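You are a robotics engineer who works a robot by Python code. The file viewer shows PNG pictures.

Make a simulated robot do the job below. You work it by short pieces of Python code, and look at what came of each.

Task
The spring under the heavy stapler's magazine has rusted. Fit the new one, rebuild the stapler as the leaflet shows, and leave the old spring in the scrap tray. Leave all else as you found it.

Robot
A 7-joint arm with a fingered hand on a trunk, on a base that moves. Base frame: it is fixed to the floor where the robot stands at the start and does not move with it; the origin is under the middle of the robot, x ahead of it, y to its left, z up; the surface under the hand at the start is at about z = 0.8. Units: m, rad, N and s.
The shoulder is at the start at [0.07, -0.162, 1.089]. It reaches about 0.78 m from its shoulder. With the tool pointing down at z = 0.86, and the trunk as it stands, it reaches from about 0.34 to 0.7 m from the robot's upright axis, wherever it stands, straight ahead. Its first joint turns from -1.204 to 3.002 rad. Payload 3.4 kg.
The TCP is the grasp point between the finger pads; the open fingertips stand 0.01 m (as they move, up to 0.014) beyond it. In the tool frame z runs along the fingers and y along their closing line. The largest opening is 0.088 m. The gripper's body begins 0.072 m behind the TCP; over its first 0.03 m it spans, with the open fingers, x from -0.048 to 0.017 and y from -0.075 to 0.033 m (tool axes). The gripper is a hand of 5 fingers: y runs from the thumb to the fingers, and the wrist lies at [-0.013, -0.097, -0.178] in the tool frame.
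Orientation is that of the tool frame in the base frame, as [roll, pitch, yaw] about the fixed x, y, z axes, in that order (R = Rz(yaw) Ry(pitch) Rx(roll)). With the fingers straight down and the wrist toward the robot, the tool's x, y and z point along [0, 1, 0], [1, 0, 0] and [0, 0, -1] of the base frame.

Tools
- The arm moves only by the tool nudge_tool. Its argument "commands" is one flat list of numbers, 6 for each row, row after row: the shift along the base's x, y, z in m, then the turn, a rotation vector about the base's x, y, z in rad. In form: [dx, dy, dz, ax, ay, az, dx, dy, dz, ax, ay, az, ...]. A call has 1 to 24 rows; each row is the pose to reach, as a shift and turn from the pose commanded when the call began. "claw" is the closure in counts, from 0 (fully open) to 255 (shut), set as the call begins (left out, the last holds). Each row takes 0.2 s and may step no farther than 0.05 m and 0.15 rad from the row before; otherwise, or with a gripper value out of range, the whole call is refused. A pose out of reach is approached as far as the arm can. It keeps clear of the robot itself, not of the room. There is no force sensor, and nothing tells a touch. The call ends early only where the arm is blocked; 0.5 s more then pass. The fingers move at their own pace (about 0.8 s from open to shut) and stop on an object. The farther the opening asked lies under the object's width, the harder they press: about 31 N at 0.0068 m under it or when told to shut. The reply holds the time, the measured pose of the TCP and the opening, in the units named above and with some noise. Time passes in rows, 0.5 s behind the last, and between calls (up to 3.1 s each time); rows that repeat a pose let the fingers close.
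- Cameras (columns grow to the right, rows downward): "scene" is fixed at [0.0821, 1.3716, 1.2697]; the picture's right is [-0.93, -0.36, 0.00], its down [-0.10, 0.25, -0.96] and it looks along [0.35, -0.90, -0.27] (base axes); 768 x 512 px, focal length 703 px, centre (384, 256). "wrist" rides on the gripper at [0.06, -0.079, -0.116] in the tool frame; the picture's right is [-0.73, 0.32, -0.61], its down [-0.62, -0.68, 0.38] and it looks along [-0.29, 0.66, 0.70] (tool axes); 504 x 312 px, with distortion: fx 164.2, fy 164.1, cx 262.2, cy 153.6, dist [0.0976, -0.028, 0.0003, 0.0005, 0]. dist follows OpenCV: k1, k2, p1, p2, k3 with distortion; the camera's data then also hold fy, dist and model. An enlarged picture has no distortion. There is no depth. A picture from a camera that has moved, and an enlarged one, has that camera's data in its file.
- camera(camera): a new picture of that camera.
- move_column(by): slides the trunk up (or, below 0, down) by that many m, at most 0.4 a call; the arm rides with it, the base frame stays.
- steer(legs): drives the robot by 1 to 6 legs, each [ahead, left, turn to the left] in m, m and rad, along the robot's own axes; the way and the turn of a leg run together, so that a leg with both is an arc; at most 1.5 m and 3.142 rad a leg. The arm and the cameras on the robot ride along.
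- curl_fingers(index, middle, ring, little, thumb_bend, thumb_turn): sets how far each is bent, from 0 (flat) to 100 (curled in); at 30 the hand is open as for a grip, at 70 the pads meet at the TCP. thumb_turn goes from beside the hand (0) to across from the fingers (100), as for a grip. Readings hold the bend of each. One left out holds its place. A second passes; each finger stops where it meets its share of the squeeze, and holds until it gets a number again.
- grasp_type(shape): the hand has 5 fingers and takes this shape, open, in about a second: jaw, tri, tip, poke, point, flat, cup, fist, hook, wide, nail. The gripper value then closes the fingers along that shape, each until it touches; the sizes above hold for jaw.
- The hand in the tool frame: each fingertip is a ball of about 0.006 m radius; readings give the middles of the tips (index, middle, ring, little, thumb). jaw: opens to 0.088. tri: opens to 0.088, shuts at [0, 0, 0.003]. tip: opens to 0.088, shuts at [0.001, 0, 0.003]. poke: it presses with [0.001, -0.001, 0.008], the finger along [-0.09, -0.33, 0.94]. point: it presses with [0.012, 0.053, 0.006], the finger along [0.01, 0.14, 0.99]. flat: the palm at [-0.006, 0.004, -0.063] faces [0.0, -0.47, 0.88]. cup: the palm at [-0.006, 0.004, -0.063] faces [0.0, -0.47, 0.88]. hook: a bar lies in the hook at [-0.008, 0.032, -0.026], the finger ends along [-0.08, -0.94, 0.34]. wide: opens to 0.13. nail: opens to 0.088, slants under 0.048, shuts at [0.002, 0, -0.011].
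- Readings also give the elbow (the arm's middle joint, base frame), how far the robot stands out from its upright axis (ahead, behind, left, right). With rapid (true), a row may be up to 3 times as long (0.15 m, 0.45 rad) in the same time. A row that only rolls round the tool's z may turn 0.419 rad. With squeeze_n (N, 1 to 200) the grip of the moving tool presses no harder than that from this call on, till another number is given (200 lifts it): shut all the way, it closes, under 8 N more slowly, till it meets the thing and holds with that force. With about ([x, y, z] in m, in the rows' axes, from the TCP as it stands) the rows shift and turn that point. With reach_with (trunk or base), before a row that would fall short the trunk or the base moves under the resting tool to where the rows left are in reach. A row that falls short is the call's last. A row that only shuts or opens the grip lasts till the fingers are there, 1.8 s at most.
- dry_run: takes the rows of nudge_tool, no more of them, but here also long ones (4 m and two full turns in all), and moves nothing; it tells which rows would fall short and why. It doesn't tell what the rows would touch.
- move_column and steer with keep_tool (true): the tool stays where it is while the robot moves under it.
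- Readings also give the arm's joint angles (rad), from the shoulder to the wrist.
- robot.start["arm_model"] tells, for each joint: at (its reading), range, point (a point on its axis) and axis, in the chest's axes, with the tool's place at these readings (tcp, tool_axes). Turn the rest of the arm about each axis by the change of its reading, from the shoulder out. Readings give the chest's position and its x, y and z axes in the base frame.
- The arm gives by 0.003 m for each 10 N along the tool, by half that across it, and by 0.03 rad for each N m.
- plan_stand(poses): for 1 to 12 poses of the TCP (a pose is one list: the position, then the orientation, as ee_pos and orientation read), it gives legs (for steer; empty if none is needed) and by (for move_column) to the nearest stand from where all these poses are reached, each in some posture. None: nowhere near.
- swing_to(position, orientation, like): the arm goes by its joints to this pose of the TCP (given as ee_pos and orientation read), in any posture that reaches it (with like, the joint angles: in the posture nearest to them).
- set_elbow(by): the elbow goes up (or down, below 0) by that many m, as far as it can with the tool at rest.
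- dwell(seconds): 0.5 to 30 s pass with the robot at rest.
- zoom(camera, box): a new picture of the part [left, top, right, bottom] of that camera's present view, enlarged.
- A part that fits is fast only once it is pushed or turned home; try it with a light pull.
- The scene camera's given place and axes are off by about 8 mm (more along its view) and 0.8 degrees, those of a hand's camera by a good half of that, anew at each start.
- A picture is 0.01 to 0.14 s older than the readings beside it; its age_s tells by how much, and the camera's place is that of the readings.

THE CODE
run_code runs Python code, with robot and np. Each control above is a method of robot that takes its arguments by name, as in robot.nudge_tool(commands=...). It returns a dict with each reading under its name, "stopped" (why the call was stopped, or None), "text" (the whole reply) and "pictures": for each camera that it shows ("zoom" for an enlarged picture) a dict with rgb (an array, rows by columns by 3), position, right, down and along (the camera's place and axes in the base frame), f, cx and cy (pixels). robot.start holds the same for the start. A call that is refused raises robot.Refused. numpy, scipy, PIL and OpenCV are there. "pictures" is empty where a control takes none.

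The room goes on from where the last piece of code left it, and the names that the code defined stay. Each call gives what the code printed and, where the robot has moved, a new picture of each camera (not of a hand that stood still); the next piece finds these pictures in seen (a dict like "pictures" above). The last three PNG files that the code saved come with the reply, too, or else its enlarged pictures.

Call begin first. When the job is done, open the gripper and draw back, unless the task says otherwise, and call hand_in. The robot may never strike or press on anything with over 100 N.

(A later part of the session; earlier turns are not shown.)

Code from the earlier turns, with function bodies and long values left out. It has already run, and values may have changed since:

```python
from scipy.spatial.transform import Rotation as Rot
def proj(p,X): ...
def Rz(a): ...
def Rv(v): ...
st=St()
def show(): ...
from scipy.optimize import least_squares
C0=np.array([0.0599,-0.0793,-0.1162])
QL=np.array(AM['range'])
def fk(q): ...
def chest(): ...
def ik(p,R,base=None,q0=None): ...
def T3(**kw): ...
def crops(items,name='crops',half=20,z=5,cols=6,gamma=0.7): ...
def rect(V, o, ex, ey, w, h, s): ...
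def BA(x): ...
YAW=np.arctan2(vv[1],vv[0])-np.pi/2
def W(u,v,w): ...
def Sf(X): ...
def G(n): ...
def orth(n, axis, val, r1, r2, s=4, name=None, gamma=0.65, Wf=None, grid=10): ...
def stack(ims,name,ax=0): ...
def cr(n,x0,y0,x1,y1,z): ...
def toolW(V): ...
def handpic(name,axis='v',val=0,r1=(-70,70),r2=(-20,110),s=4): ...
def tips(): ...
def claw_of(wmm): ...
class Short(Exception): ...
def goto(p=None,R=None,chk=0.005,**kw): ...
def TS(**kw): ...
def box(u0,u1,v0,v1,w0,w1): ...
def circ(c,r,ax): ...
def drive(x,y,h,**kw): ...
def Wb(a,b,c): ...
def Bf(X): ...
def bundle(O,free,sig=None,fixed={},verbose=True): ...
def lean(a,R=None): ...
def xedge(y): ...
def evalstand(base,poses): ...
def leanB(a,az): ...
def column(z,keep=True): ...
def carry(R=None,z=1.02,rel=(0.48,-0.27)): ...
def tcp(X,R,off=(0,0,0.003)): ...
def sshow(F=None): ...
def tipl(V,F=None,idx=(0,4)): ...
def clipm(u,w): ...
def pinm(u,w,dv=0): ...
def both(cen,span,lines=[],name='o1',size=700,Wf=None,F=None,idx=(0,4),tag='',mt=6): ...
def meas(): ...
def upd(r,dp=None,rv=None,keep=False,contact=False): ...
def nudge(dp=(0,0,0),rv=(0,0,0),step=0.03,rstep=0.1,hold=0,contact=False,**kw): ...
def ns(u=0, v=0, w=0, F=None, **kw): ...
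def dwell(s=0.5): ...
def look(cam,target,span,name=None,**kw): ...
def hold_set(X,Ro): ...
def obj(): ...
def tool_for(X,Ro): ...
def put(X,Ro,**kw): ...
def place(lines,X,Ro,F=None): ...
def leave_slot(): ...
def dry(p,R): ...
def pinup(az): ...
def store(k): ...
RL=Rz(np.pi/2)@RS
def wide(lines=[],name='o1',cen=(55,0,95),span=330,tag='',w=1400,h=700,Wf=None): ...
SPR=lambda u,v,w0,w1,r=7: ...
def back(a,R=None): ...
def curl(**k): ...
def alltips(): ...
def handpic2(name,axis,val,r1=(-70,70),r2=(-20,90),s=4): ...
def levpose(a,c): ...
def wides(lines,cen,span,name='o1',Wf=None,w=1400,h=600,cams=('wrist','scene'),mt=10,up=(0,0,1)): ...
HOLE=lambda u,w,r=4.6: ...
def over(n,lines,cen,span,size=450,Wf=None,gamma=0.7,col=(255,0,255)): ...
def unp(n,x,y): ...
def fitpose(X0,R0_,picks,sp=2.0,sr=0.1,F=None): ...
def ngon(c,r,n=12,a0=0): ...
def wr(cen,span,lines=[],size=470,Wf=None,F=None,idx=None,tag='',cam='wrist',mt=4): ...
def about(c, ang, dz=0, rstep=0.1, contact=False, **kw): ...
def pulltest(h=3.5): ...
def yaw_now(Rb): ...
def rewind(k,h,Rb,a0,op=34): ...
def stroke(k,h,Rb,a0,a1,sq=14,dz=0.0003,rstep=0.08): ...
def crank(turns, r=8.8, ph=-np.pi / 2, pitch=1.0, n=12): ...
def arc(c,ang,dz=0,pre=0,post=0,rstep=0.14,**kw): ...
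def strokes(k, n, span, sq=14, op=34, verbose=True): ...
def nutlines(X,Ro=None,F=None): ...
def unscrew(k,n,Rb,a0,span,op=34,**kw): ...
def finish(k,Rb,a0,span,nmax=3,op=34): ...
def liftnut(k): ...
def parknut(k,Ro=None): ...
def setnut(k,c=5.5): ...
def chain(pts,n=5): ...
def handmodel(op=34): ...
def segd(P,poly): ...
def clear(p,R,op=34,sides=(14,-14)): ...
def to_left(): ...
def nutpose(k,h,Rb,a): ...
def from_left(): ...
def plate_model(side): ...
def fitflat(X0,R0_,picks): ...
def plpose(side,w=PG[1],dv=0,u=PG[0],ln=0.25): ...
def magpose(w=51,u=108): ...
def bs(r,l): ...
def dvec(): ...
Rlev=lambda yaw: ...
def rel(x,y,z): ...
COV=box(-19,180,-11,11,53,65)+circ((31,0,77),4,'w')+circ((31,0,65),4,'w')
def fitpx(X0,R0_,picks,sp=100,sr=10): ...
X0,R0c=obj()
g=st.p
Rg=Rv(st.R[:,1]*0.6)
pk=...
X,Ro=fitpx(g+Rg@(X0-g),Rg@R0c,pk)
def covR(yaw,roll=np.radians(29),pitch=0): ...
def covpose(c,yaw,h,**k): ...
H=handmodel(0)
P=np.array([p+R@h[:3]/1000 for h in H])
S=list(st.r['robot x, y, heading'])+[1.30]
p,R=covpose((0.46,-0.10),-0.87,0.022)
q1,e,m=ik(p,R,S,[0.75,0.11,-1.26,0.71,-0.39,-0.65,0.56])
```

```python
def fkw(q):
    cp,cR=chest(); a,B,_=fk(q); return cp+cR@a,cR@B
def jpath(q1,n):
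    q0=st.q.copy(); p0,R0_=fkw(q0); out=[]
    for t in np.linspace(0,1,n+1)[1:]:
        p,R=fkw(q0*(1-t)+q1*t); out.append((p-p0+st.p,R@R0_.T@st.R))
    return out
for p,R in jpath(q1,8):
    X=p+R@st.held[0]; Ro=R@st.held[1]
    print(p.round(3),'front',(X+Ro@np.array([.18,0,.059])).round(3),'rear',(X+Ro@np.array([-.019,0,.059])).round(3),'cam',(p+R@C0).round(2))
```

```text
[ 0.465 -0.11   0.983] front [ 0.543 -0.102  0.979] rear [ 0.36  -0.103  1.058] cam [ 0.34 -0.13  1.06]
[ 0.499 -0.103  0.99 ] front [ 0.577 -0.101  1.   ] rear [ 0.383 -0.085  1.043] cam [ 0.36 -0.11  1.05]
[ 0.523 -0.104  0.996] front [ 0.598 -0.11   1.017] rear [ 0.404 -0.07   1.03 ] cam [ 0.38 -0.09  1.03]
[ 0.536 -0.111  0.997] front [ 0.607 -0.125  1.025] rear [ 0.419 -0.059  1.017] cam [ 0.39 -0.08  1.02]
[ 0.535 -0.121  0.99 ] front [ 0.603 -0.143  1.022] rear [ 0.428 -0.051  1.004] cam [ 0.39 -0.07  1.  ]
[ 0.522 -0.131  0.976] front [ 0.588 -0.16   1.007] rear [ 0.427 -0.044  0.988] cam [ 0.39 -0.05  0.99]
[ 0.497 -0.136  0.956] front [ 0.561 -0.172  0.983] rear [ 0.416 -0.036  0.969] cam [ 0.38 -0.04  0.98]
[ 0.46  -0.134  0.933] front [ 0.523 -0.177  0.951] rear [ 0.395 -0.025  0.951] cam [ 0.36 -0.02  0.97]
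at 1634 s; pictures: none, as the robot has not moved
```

```python
def follow(poses,**kw):
    rows=[]
    for p,R in poses: rows+=list(p-st.p)+list(Rot.from_matrix(R@st.R.T).as_rotvec())
    r=upd(robot.nudge_tool(commands=[float(x) for x in rows],**kw),np.array(rows[-6:-3]),np.array(rows[-3:]))
    if 'out of reach' in r['text']: print(r['text']); raise Short()
    return r
P=jpath(q1,28)
follow(P[:14]); print(st.q)
follow(P[14:]); print(st.q); alltips()
print(Bf(obj()[0]+obj()[1]@np.array([.08,0,.053])))
wides(place(COV,*obj(),Bf),tuple(Bf(obj()[0]+obj()[1]@np.array([.06,0,.06]))),300,name='o1',Wf=Wb,h=650)
```

```text
[ 0.604  0.269 -0.695  0.932 -1.48   0.304  1.319]
[ 0.621  0.295 -1.196  1.066 -0.405 -0.775  0.478]
[[7.3, 7.2, -0.2], [-5.9, 8.0, 1.3], [-20.0, -10.2, -19.4], [-31.0, -2.6, -18.1], [0.8, 2.4, -4.3]] [71.0, 70.0, 81.0, 77.0, 67.0, 100.0]
[-195.3394   65.3847  144.9388]
at 1642 s; pictures: scene, wrist, o1.png
```

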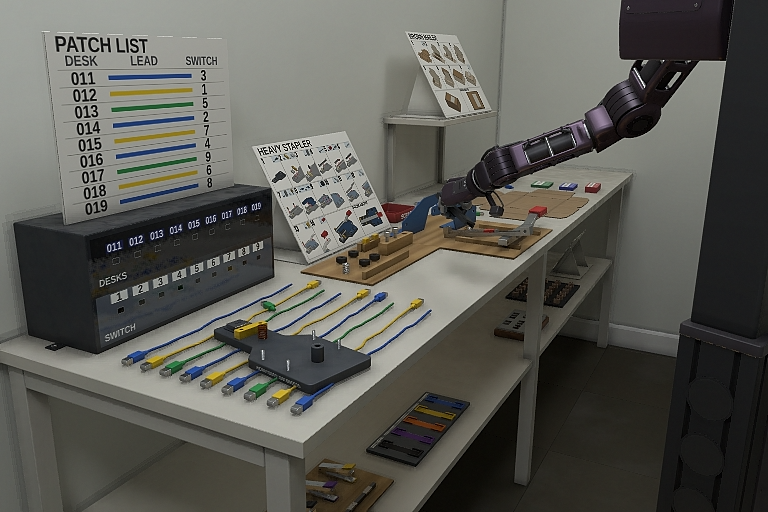

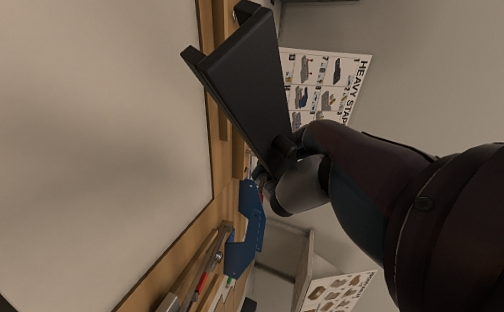

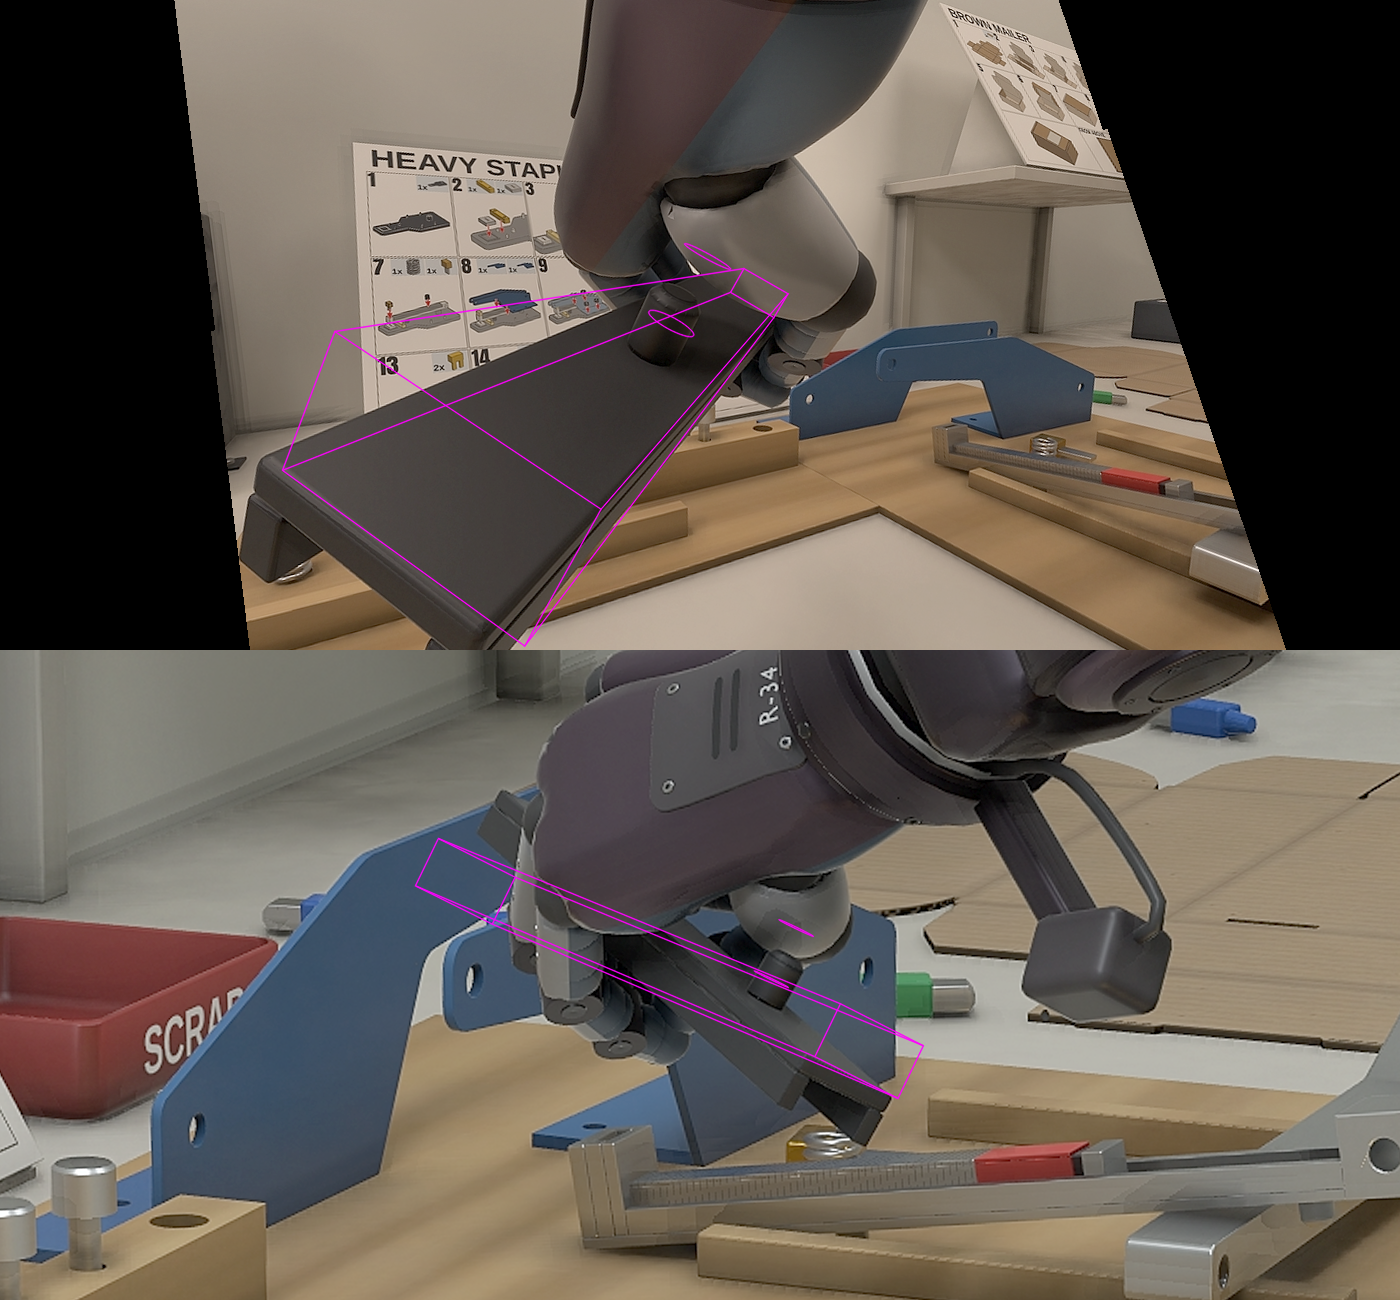

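```python
upd(robot.move_column(by=-0.10))
print(Bf(obj()[0]+obj()[1]@np.array([.08,-0.011,.053])))
def lowest():
    H=handmodel(0); P=np.array([st.p+st.R@h[:3]/1000 for h in H]); return round(((P[:,2]-0.8)*1000-H[:,3]).min(),1)
print(lowest()); ns(0,0,-(lowest()-9),step=0.004); print(lowest(), st.dev*1000)
wides(place(COV,*obj(),Bf),tuple(Bf(obj()[0]+obj()[1]@np.array([.06,0,.05]))),260,name='o1',Wf=Wb,h=650)
```

```text
[-202.2984   58.7319   40.7861]
18.4
8.6 [ 0.8543 -0.582  -0.8932]
at 1645 s; pictures: scene, wrist, o1.png
```

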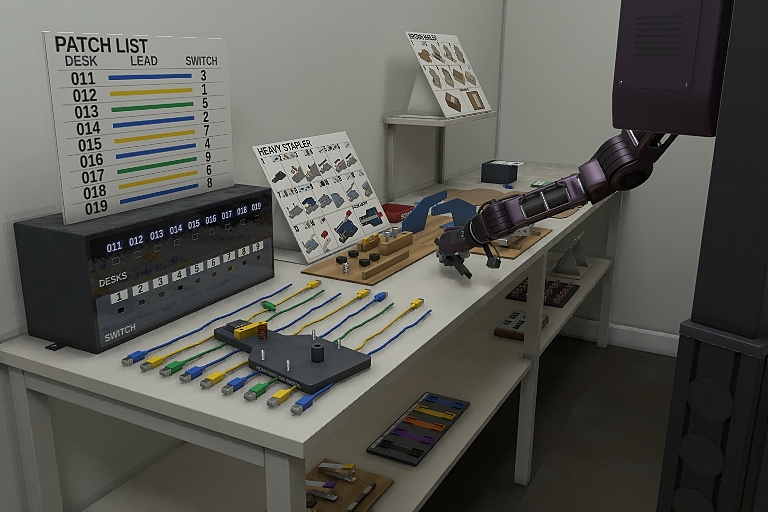

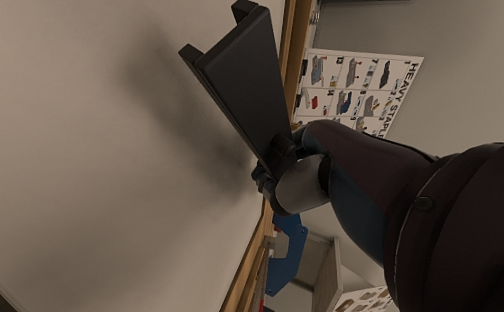

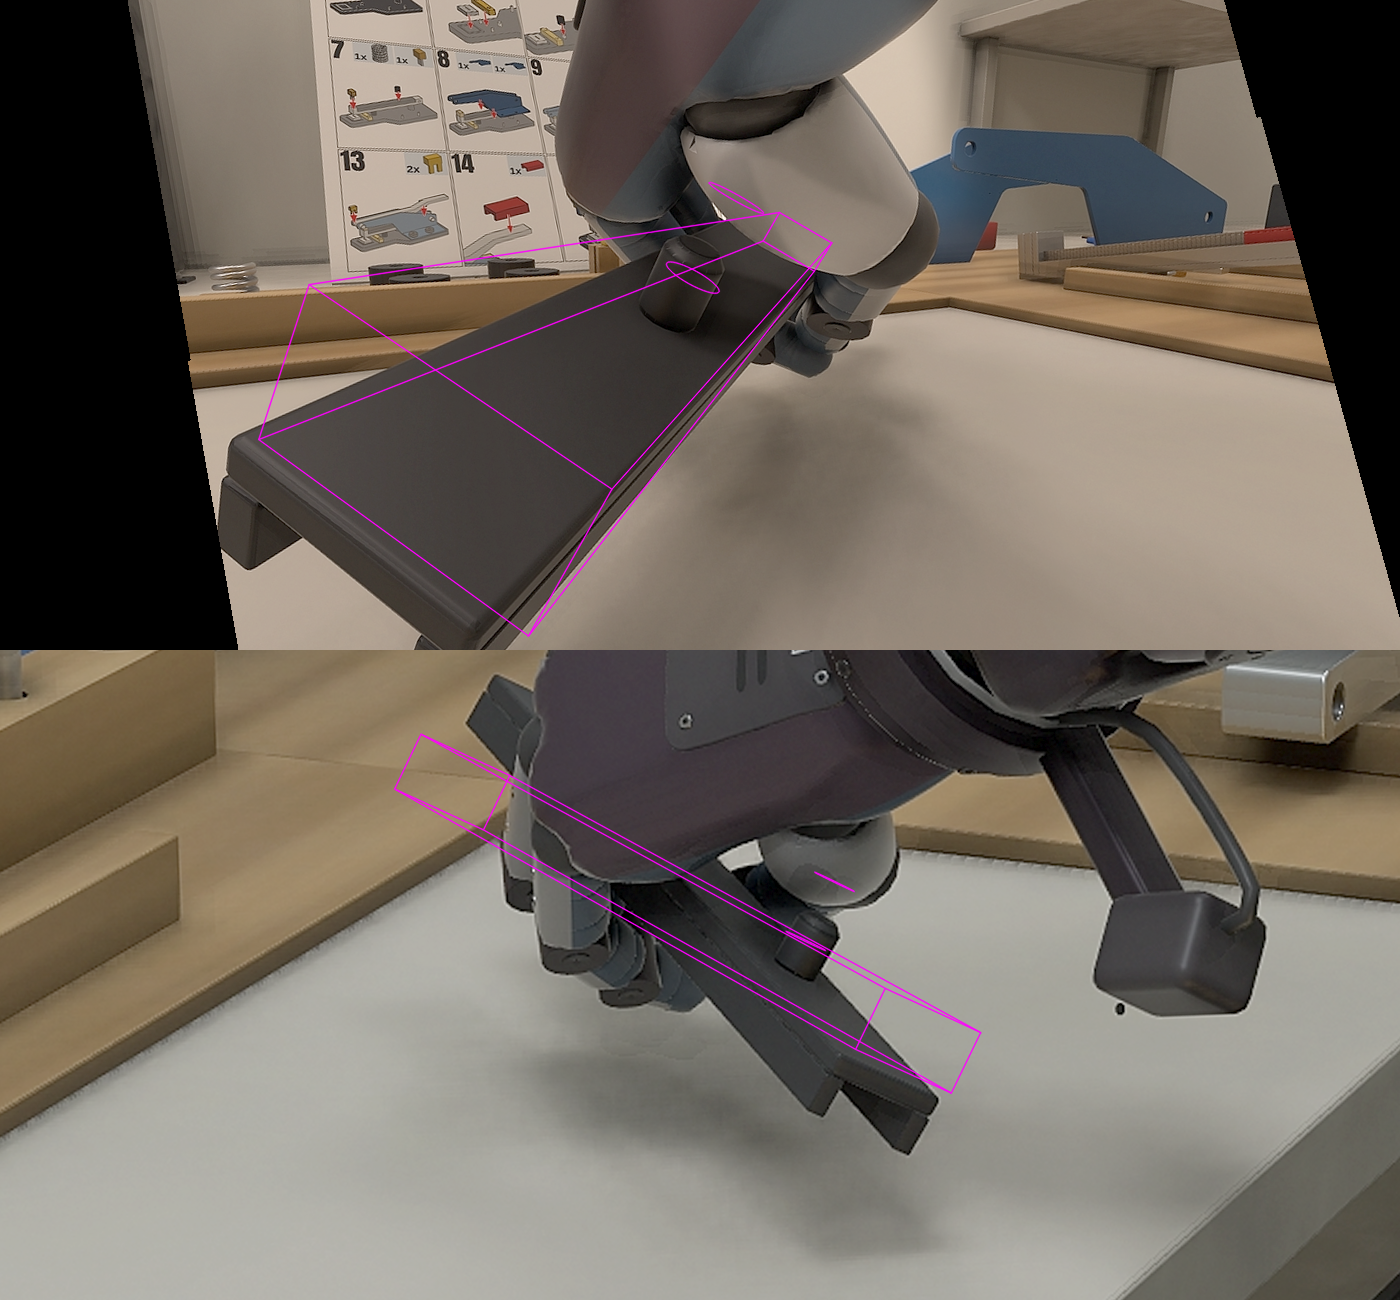

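```python
for i in range(5):
    ns(0,0,-2,contact=True); print(lowest(),np.round(st.dev*1000,1))
    if st.dev[2]>0.001: break
curl(thumb_bend=58); alltips()
cen=tuple(Bf(obj()[0]+obj()[1]@np.array([.07,0,.05])))
wides([],cen,260,name='o1',Wf=Wb,h=650)
```

```text
6.6 [ 0.1 -0.  -1.3]
4.6 [ 0.1  1.  -0.7]
2.6 [-0.4  0.2 -0.4]
0.6 [-0.4 -1.3  0.6]
-1.4 [ 0.2 -0.3  0. ]
[[7.3, 7.2, -0.2], [-5.8, 7.7, 2.2], [-20.0, -10.2, -19.4], [-31.0, -2.6, -18.1], [-1.9, -10.8, -1.1]] [71.0, 70.0, 81.0, 77.0, 60.0, 100.0]
at 1649 s; pictures: scene, wrist, o1.png
```

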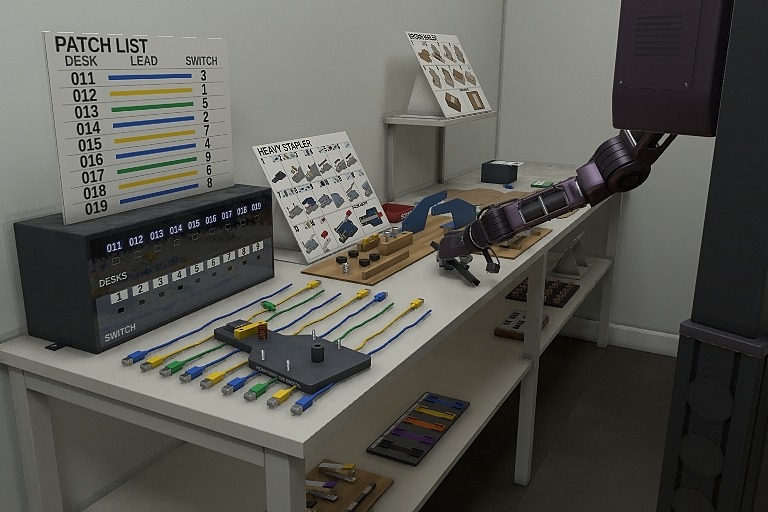

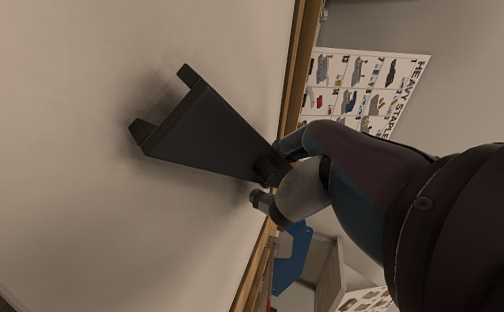

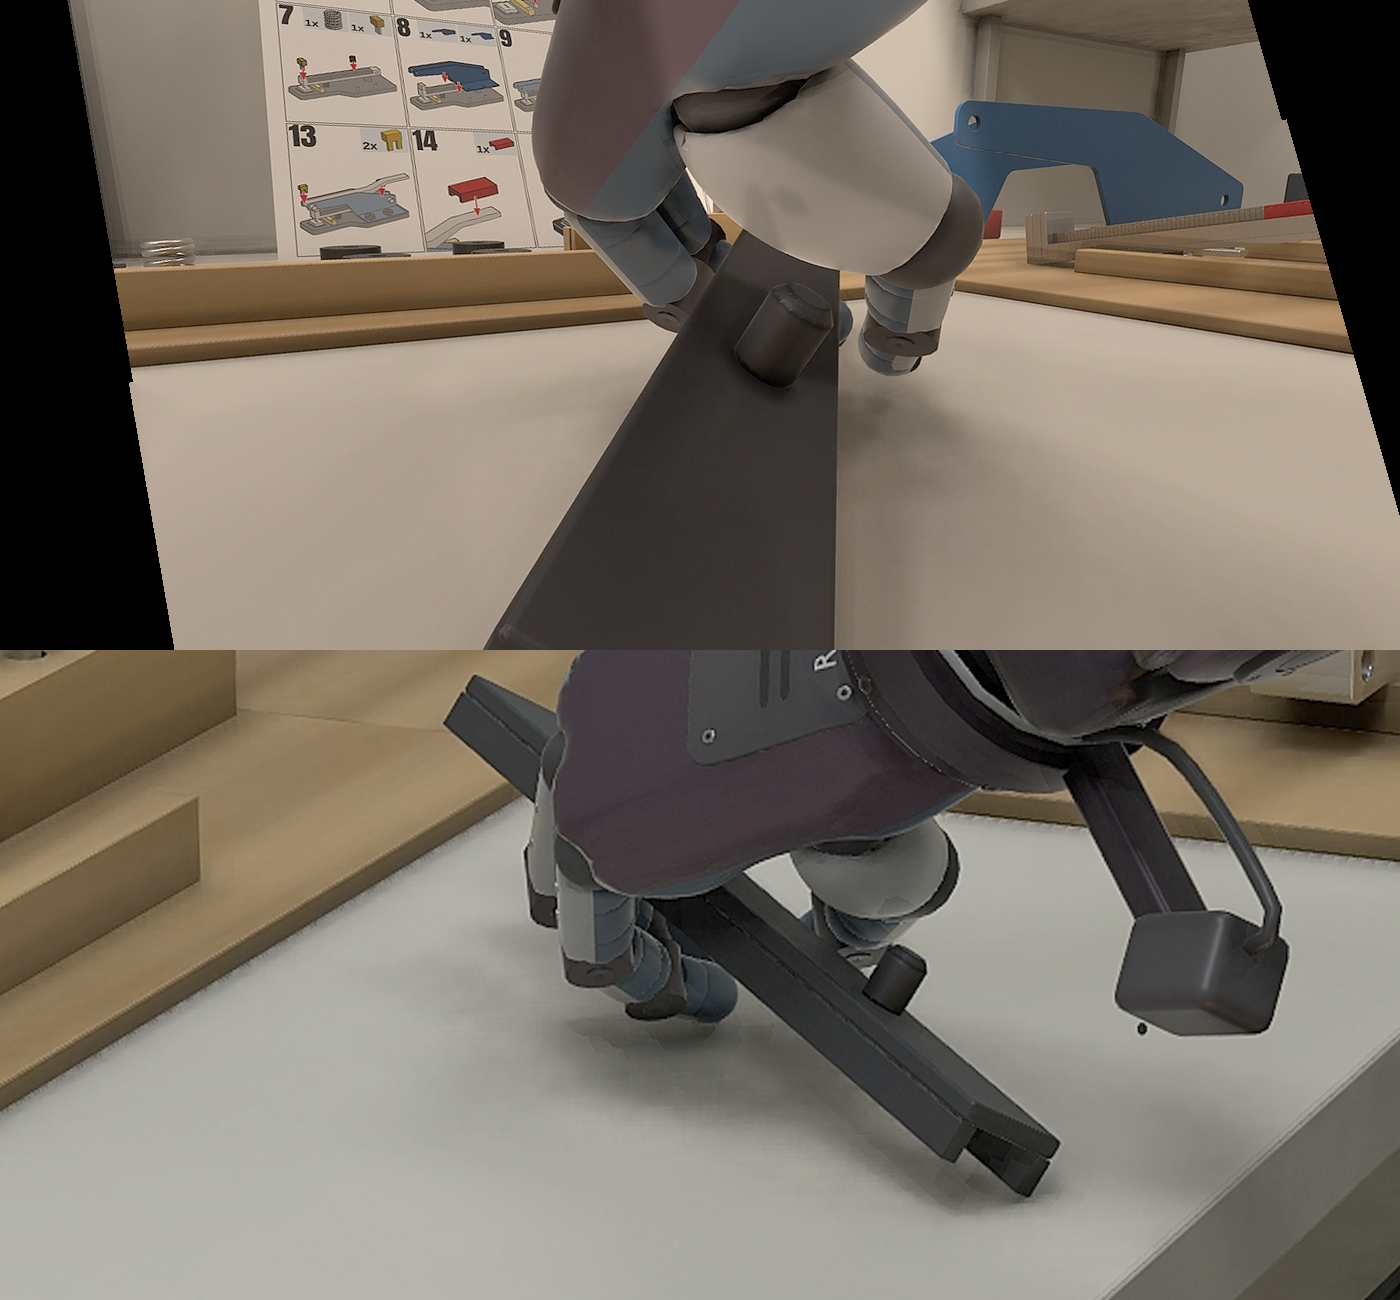

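```python
ns(0,0,-1.5,contact=True); print(np.round(st.dev*1000,1))
curl(thumb_bend=48,ring=92,little=92)
curl(middle=62); curl(middle=54); alltips()
wides([],cen,260,name='o1',Wf=Wb,h=600)
```

```text
[-0.3  0.2  1.1]
[[6.9, 7.4, -0.4], [-8.5, 23.0, 2.9], [-20.5, -13.0, -39.7], [-28.4, -11.9, -44.9], [-3.9, -30.5, 2.4]] [71.0, 54.0, 92.0, 92.0, 54.0, 100.0]
at 1653 s; pictures: scene, wrist, o1.png
```

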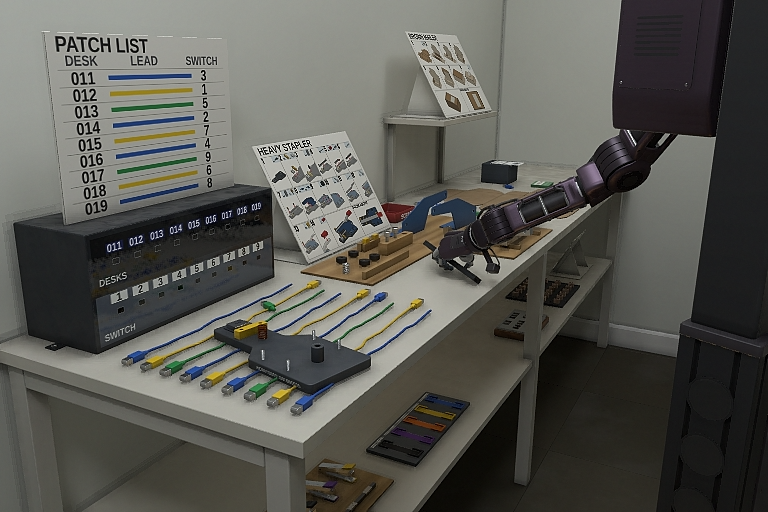

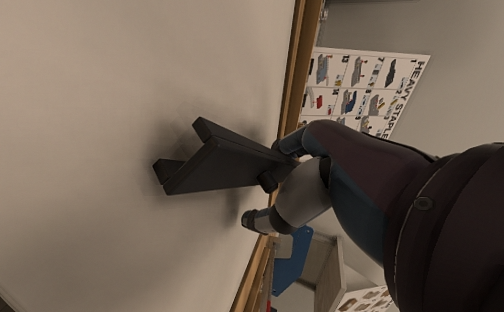

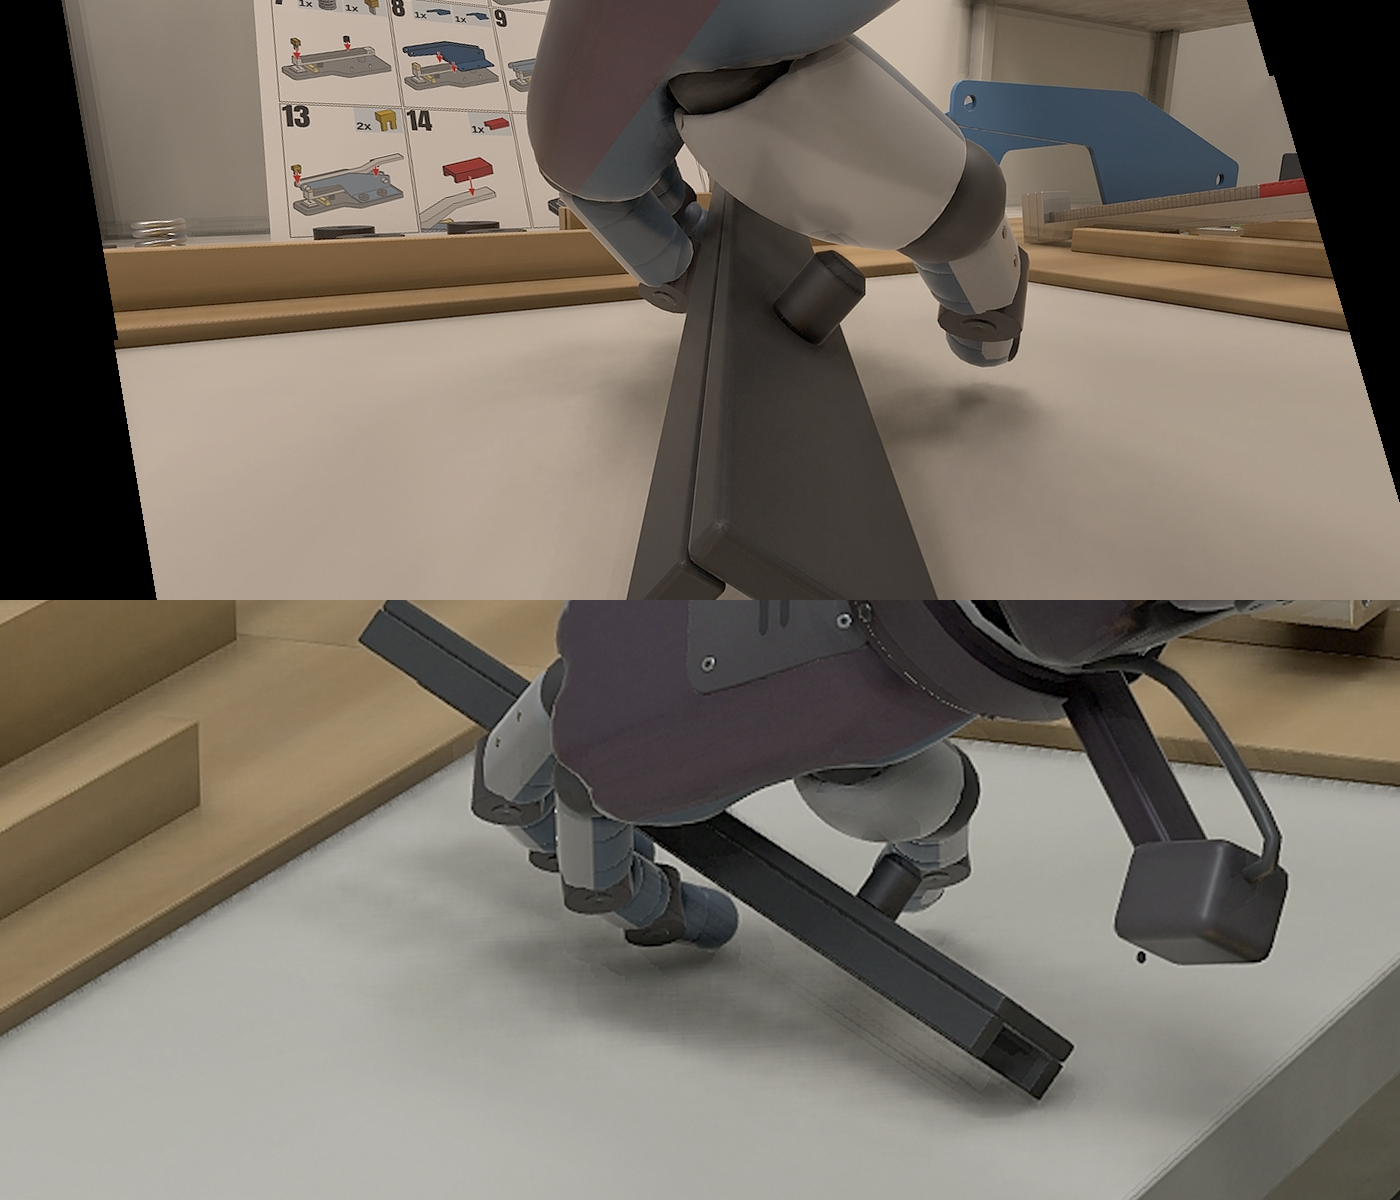

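```python
curl(middle=46); curl(middle=38); alltips()
wides([],cen,260,name='o1',Wf=Wb,h=600)
```

```text
[[6.9, 7.4, -0.4], [-8.8, 40.8, 2.8], [-20.5, -13.0, -39.7], [-28.4, -11.9, -44.9], [-3.9, -30.5, 2.4]] [71.0, 38.0, 92.0, 92.0, 51.0, 100.0]
at 1655 s; pictures: scene, wrist, o1.png
```

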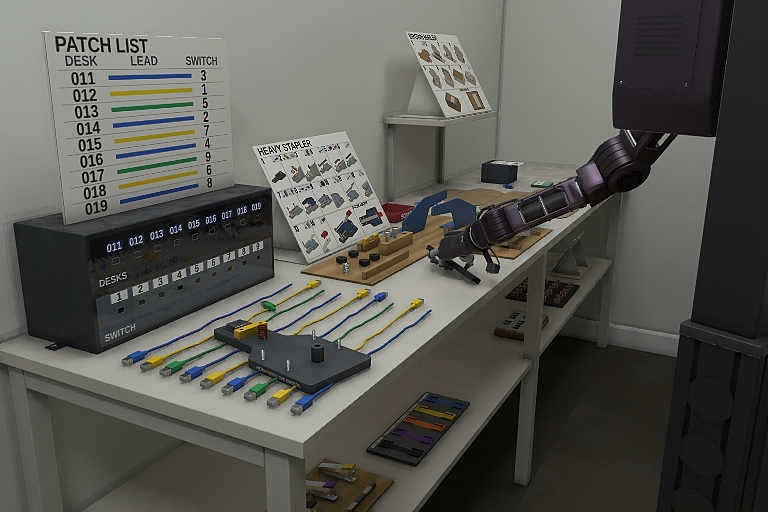

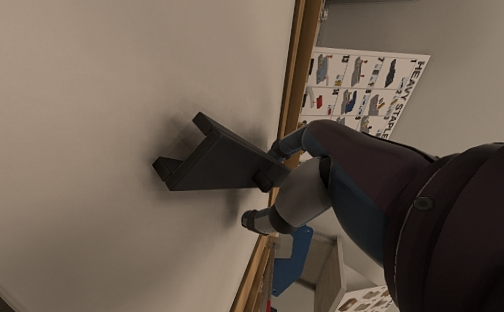

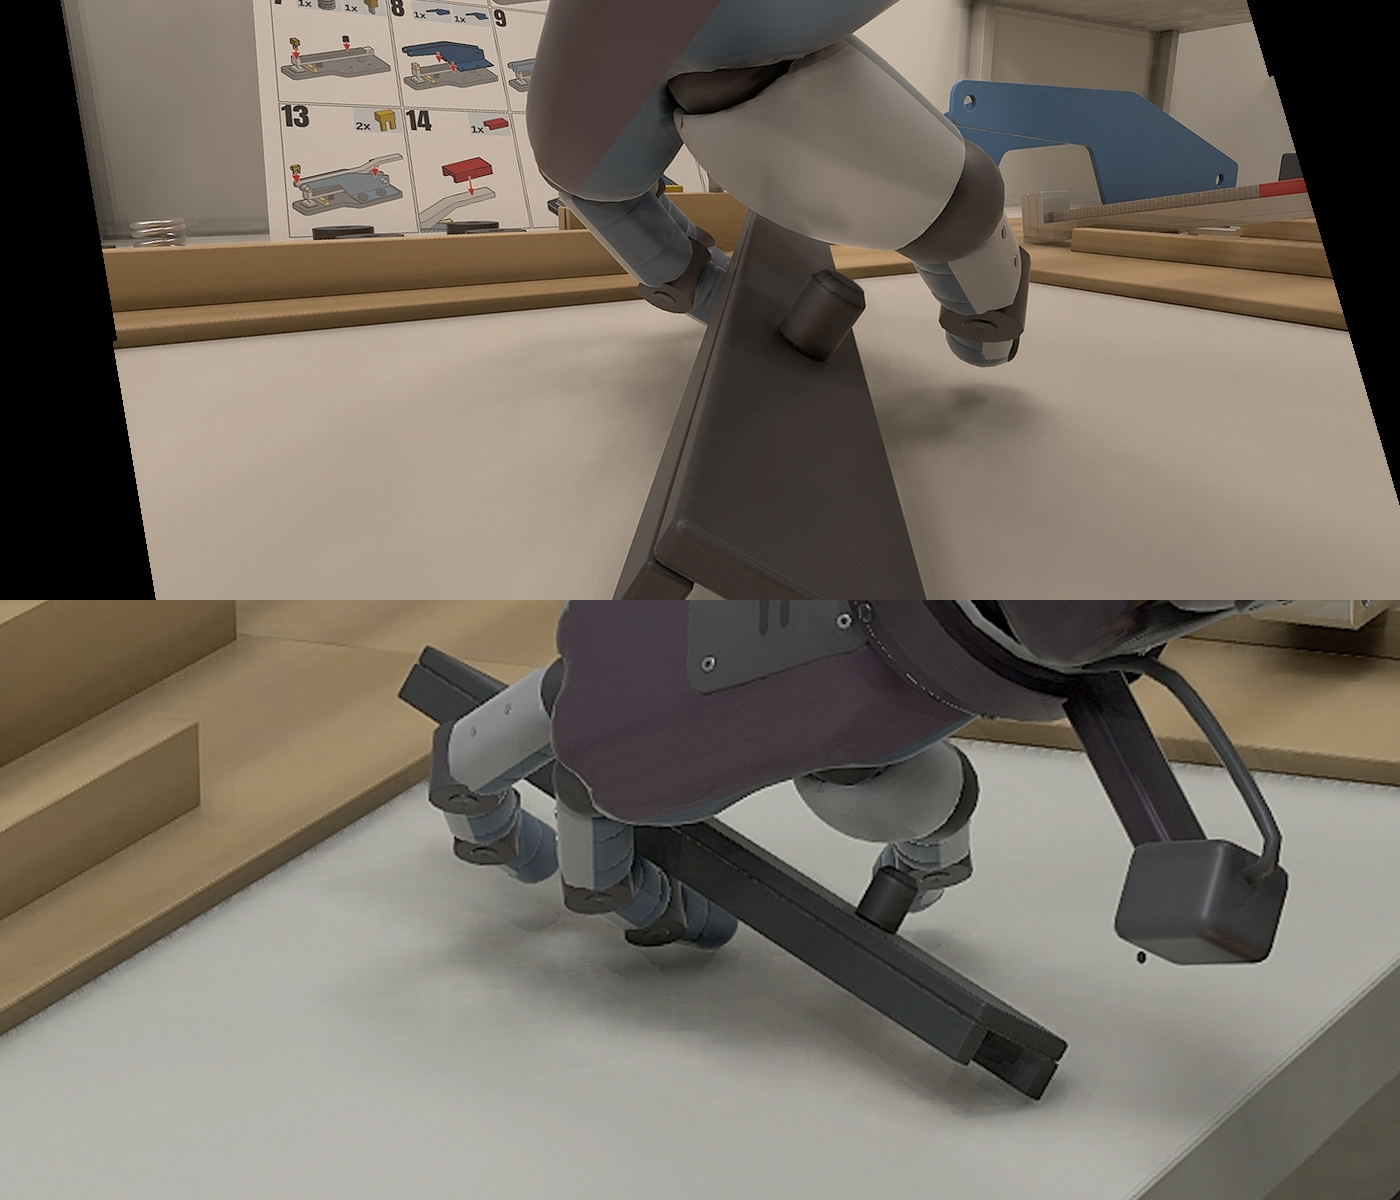

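```python
pk=[((-19,11,65),'sceneW',(985,412)),((-19,-11,65),'sceneW',(1068,445)),((-19,-11,53),'sceneW',(1039,501)),((-19,11,53),'sceneW',(964,465)),((180,11,65),'sceneW',(428,46)),((180,11,53),'sceneW',(398,93)),((-19,11,65),'wristW',(681,520)),((31,0,77),'wristW',(839,289))]
X,Ro=fitpx(*obj(),pk)
print([Bf(X+Ro@np.array(m)/1000).round(0) for m in [(-19,-11,53),(-19,11,53),(180,-11,53),(180,11,53)]])
for nm,x in [('idx',[6.9,7.4,-0.4]),('m54',[-8.5,23,2.9]),('m60',[-7,16.5,3]),('m65',[-7,11,3]),('th',[-3.9,-30.5,2.4])]:
    P=st.p+st.R@np.array(x)/1000; print(nm,(Ro.T@(P-X)*1000).round(1),round(P[2]*1000-800,1))
```

```text
res [-0.  -0.4 -0.1  0.4 -0.4  0.5 -1.1  0.1 -0.5  0.1 -0.4  0.7 -0.7  1.   1.8 -1.5]
[array([-278.,  100.,    1.]), array([-269.,  116.,   12.]), array([-117.,  -14.,   23.]), array([-107.,    2.,   34.])]
idx [ 93.4 -12.7  45.8] 6.3
m54 [113.8  -4.6  49. ] 15.5
m60 [109.1  -9.   51. ] 14.3
m65 [105.9 -12.6  53.6] 14.4
th [ 79.5 -39.3  71.5] 12.8
at 1655 s; pictures: none, as the robot has not moved
```

```python
curl(middle=24,thumb_bend=45)
for b in (63,55,47): curl(index=b)
alltips()
wides([],cen,260,name='o1',Wf=Wb,h=600)
```

```text
[[8.2, 32.2, 1.2], [-9.0, 59.1, 1.9], [-20.5, -13.0, -39.7], [-28.4, -11.9, -44.9], [-5.0, -33.2, 2.2]] [47.0, 24.0, 92.0, 92.0, 46.0, 100.0]
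at 1660 s; pictures: scene, wrist, o1.png
```

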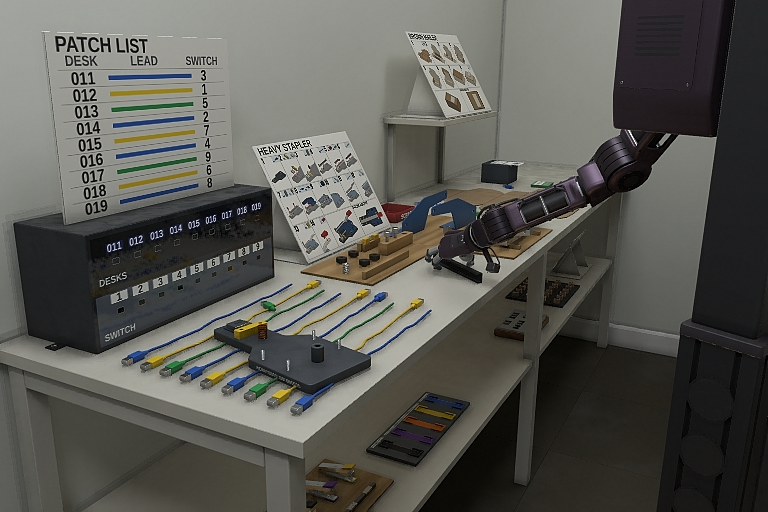

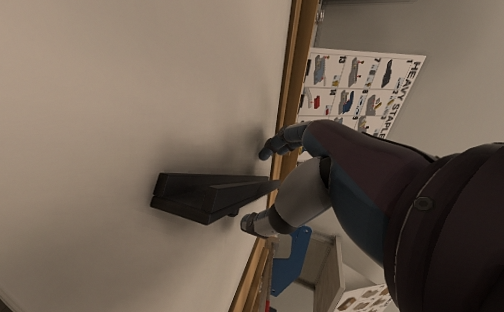

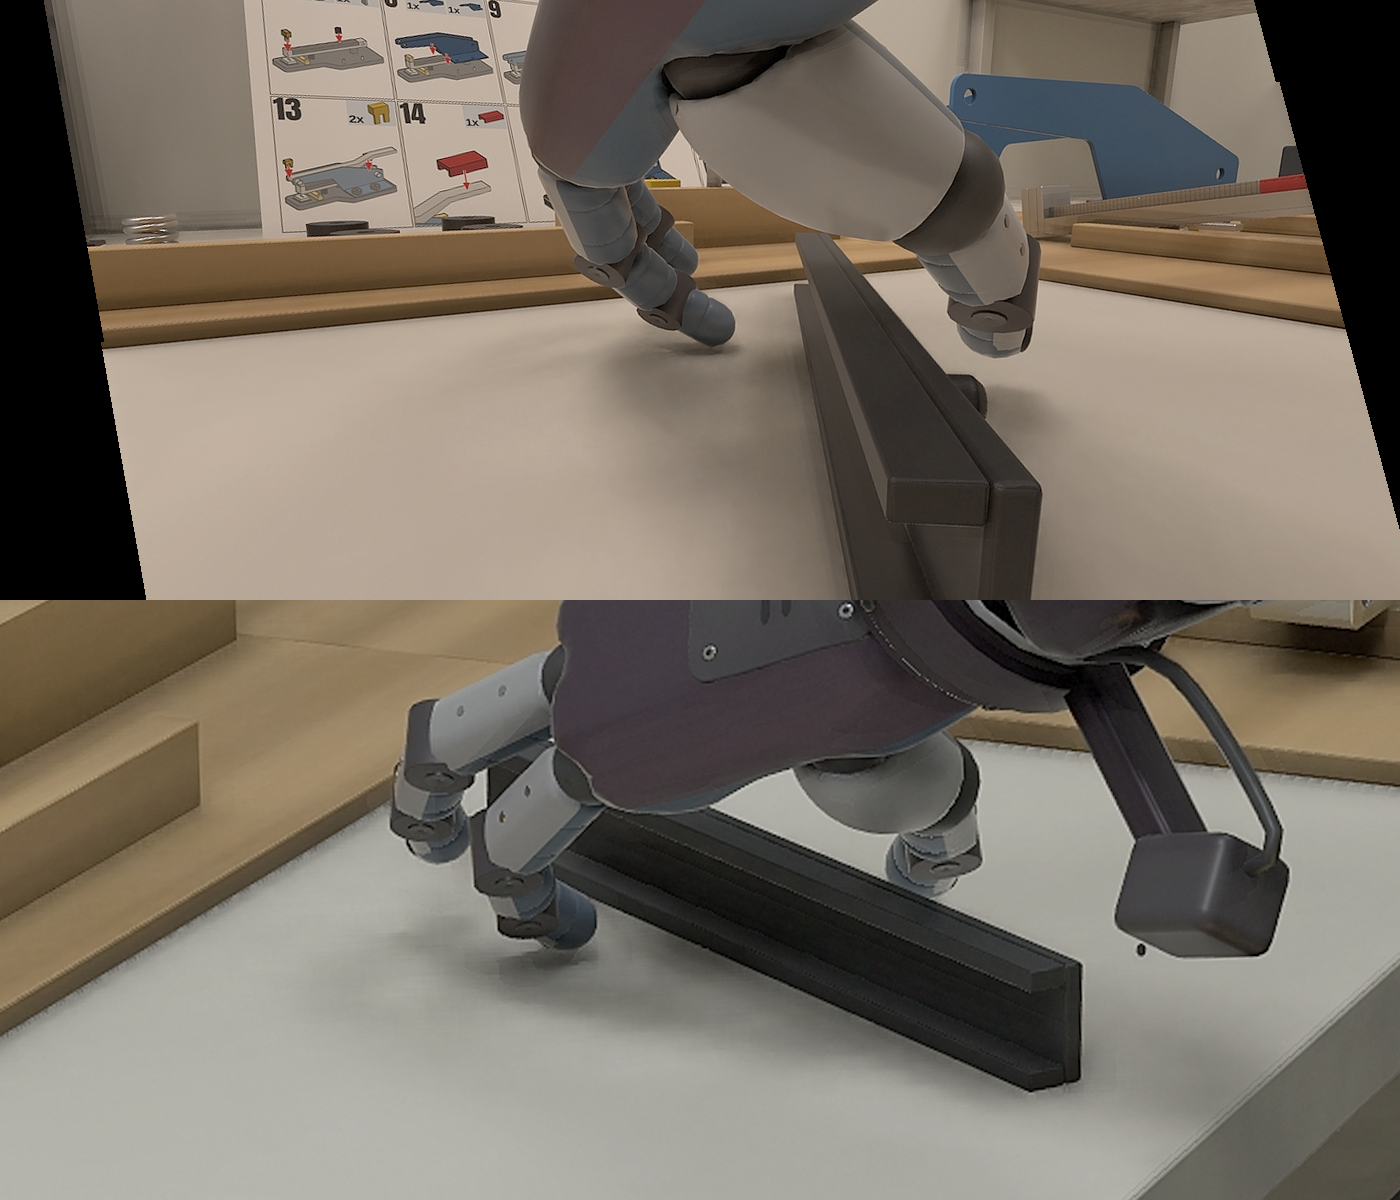

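```python
pk=[((-19,11,53),'sceneW',(1029,372)),((-19,11,65),'sceneW',(1082,363)),((-19,-11,65),'sceneW',(1080,481)),((-19,-11,53),'sceneW',(1030,491)),((-19,11,53),'wristW',(888,481)),((-19,11,65),'wristW',(1041,484)),((180,11,53),'wristW',(796,234))]
Rc0=covR(-0.8,roll=np.pi/2); Xc0=Wb(-280,100,0)-Rc0@np.array([-0.019,-0.011,0.053])
Xc,Rcv=fitpx(Xc0,Rc0,pk); print([Bf(Xc+Rcv@np.array(m)/1000).round(0) for m in [(-19,-11,53),(-19,11,53),(180,-11,53),(180,11,53)]])
cy=np.arctan2(Rcv[1,0],Rcv[0,0]); print(cy)
ns(0,0,60,step=0.008); ns(0,0,50,step=0.02)
upd(robot.grasp_type(shape='tri'),keep=True)
Rk=Rz(cy-YAW)@RL
print(evalstand(None,[(Xc+Rcv@np.array([0.08,0,0.06])+[0,0,h],Rk) for h in (0.01,0.1)]))
goto(Xc+Rcv@np.array([0.08,0,0.04])+[0,0,0.09],Rk,rstep=0.08); show()
wides(place(COV,Xc,Rcv,Bf),tuple(Bf(Xc+Rcv@np.array([.07,0,.06]))),280,name='o1',Wf=Wb,h=600)
```

```text
res [-0.2  0.5 -0.1  0.2  0.2 -0.  -0.2  0.2 -0.3 -0.3  0.4 -0.1 -0.  -0. ]
[array([-275.,   95.,    1.]), array([-275.,   95.,   23.]), array([-111.,  -18.,    0.]), array([-111.,  -17.,   22.])]
-0.7393619936631588
[-2.22, 0.34]
t 1667.2 p [ 0.4693 -0.1157  0.9007] rpy [-3.141, 0.004, 2.407] w 0.0833 q [ 1.016  0.3   -1.138  0.599  1.73  -1.037 -1.361] base [-0.0007, 0.2518, -0.502] chest z 1.3192
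at 1667 s; pictures: scene, wrist, o1.png
```

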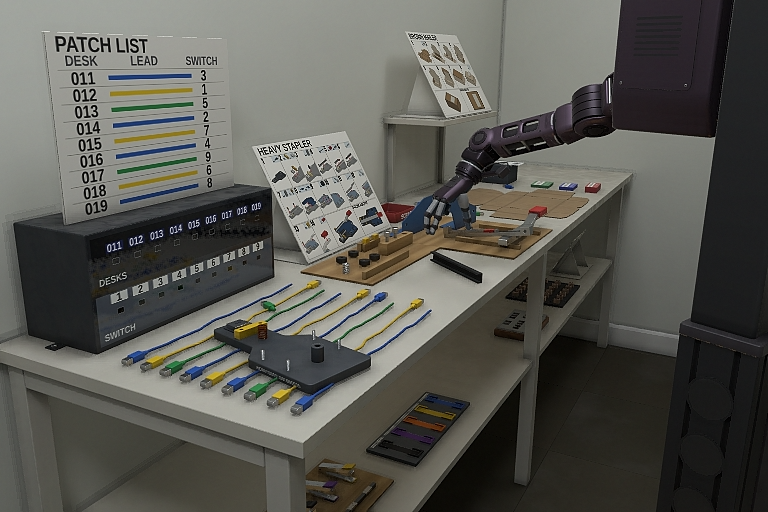

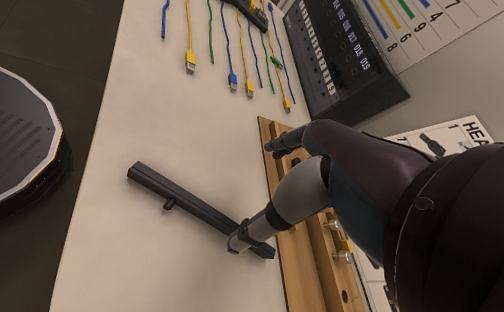

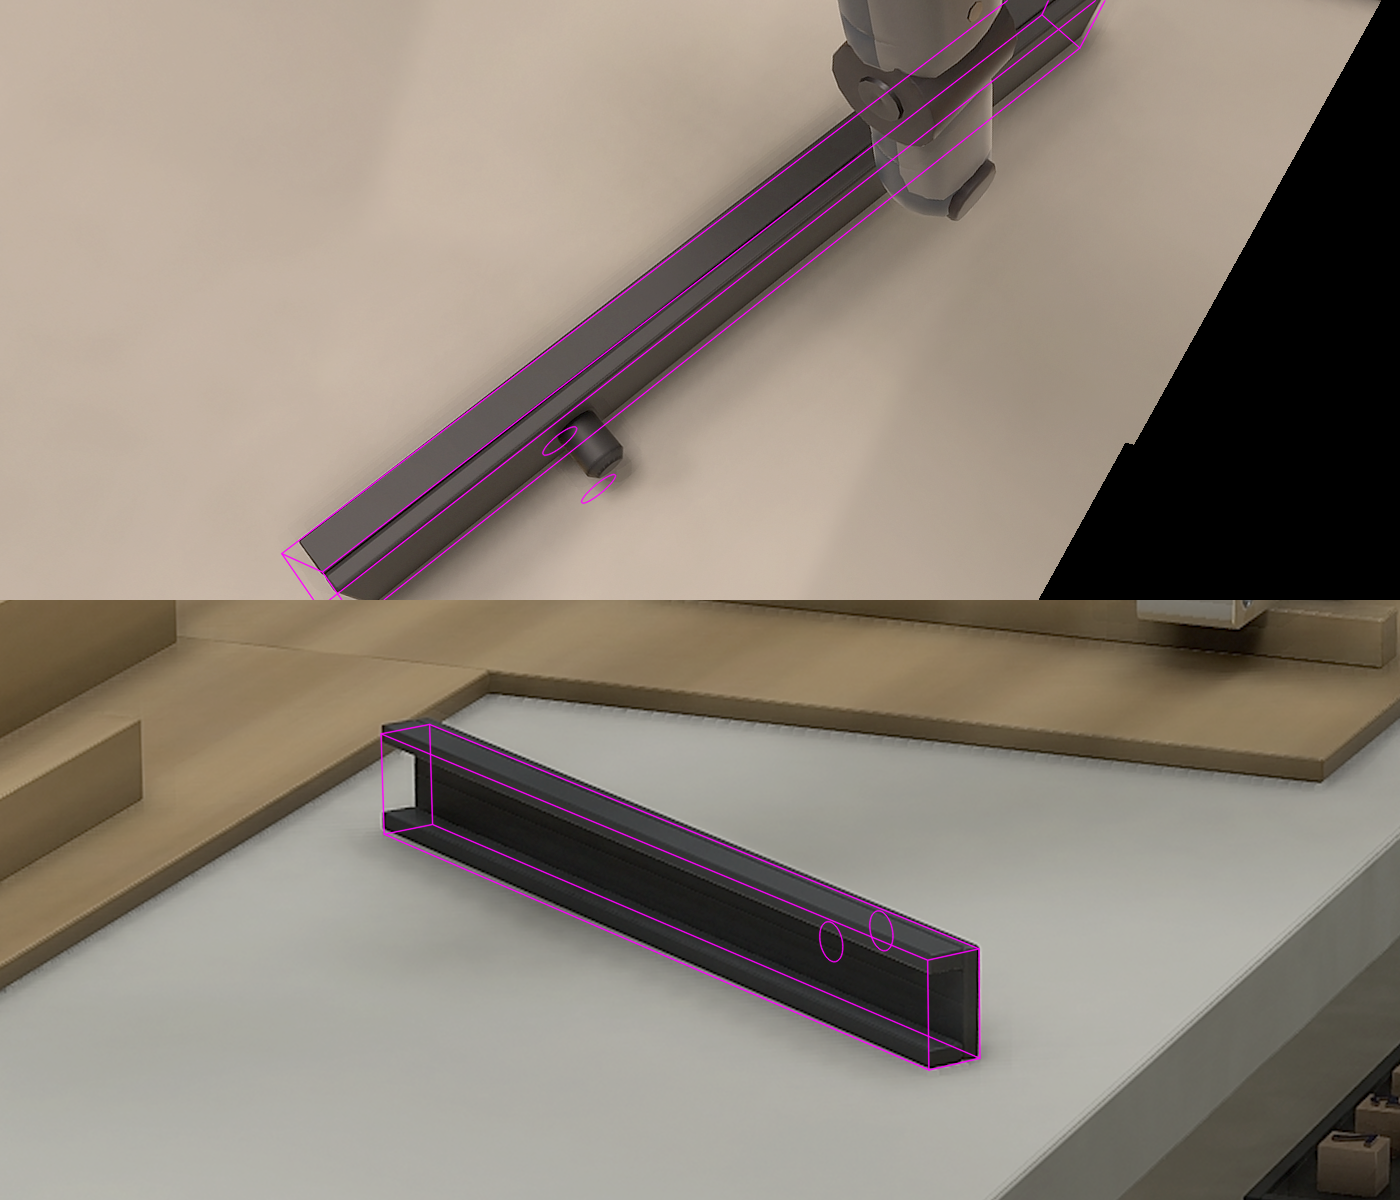

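```python
column(1.25); alltips()
Lc=np.array([-np.sin(cy),np.cos(cy),0]); piv=Xc+Rcv@np.array([0.078,-0.011,0.053]); piv[2]=0.8
th=np.array(st.r['fingertips'][4])
def thumb_at(l,h): return piv+Lc*l/1000+np.array([0,0,h/1000])-Rk@th
goto(thumb_at(-26,60),Rk); goto(thumb_at(-24,20.5),Rk,step=0.008); goto(thumb_at(-19,20.5),Rk,step=0.003)
r0=np.array([-18,20.5]); P=[]
for a in np.radians(np.arange(0,49,4)):
    l=r0[0]*np.cos(a)+r0[1]*np.sin(a); h=-r0[0]*np.sin(a)+r0[1]*np.cos(a); P.append((thumb_at(l,h),Rk))
follow(P)
ns(0,0,50,step=0.015)
Rcu=Rz(cy); Xcu=piv+Lc*0.011-Rcu@np.array([0.076,0,0.053])
wides(place(COV,Xcu,Rcu,Bf),tuple(Bf(Xcu+Rcu@np.array([.07,0,.06]))),280,name='o1',Wf=Wb,h=600)
```

```text
[[7.5, 50.0, 2.1], [-7.1, 50.3, 3.6], [-20.5, -5.8, -46.2], [-29.1, -6.8, -52.6], [0.3, -50.5, 0.8]] [30.0, 30.0, 95.0, 96.0, 34.0, 97.0]
at 1677 s; pictures: scene, wrist, o1.png
```

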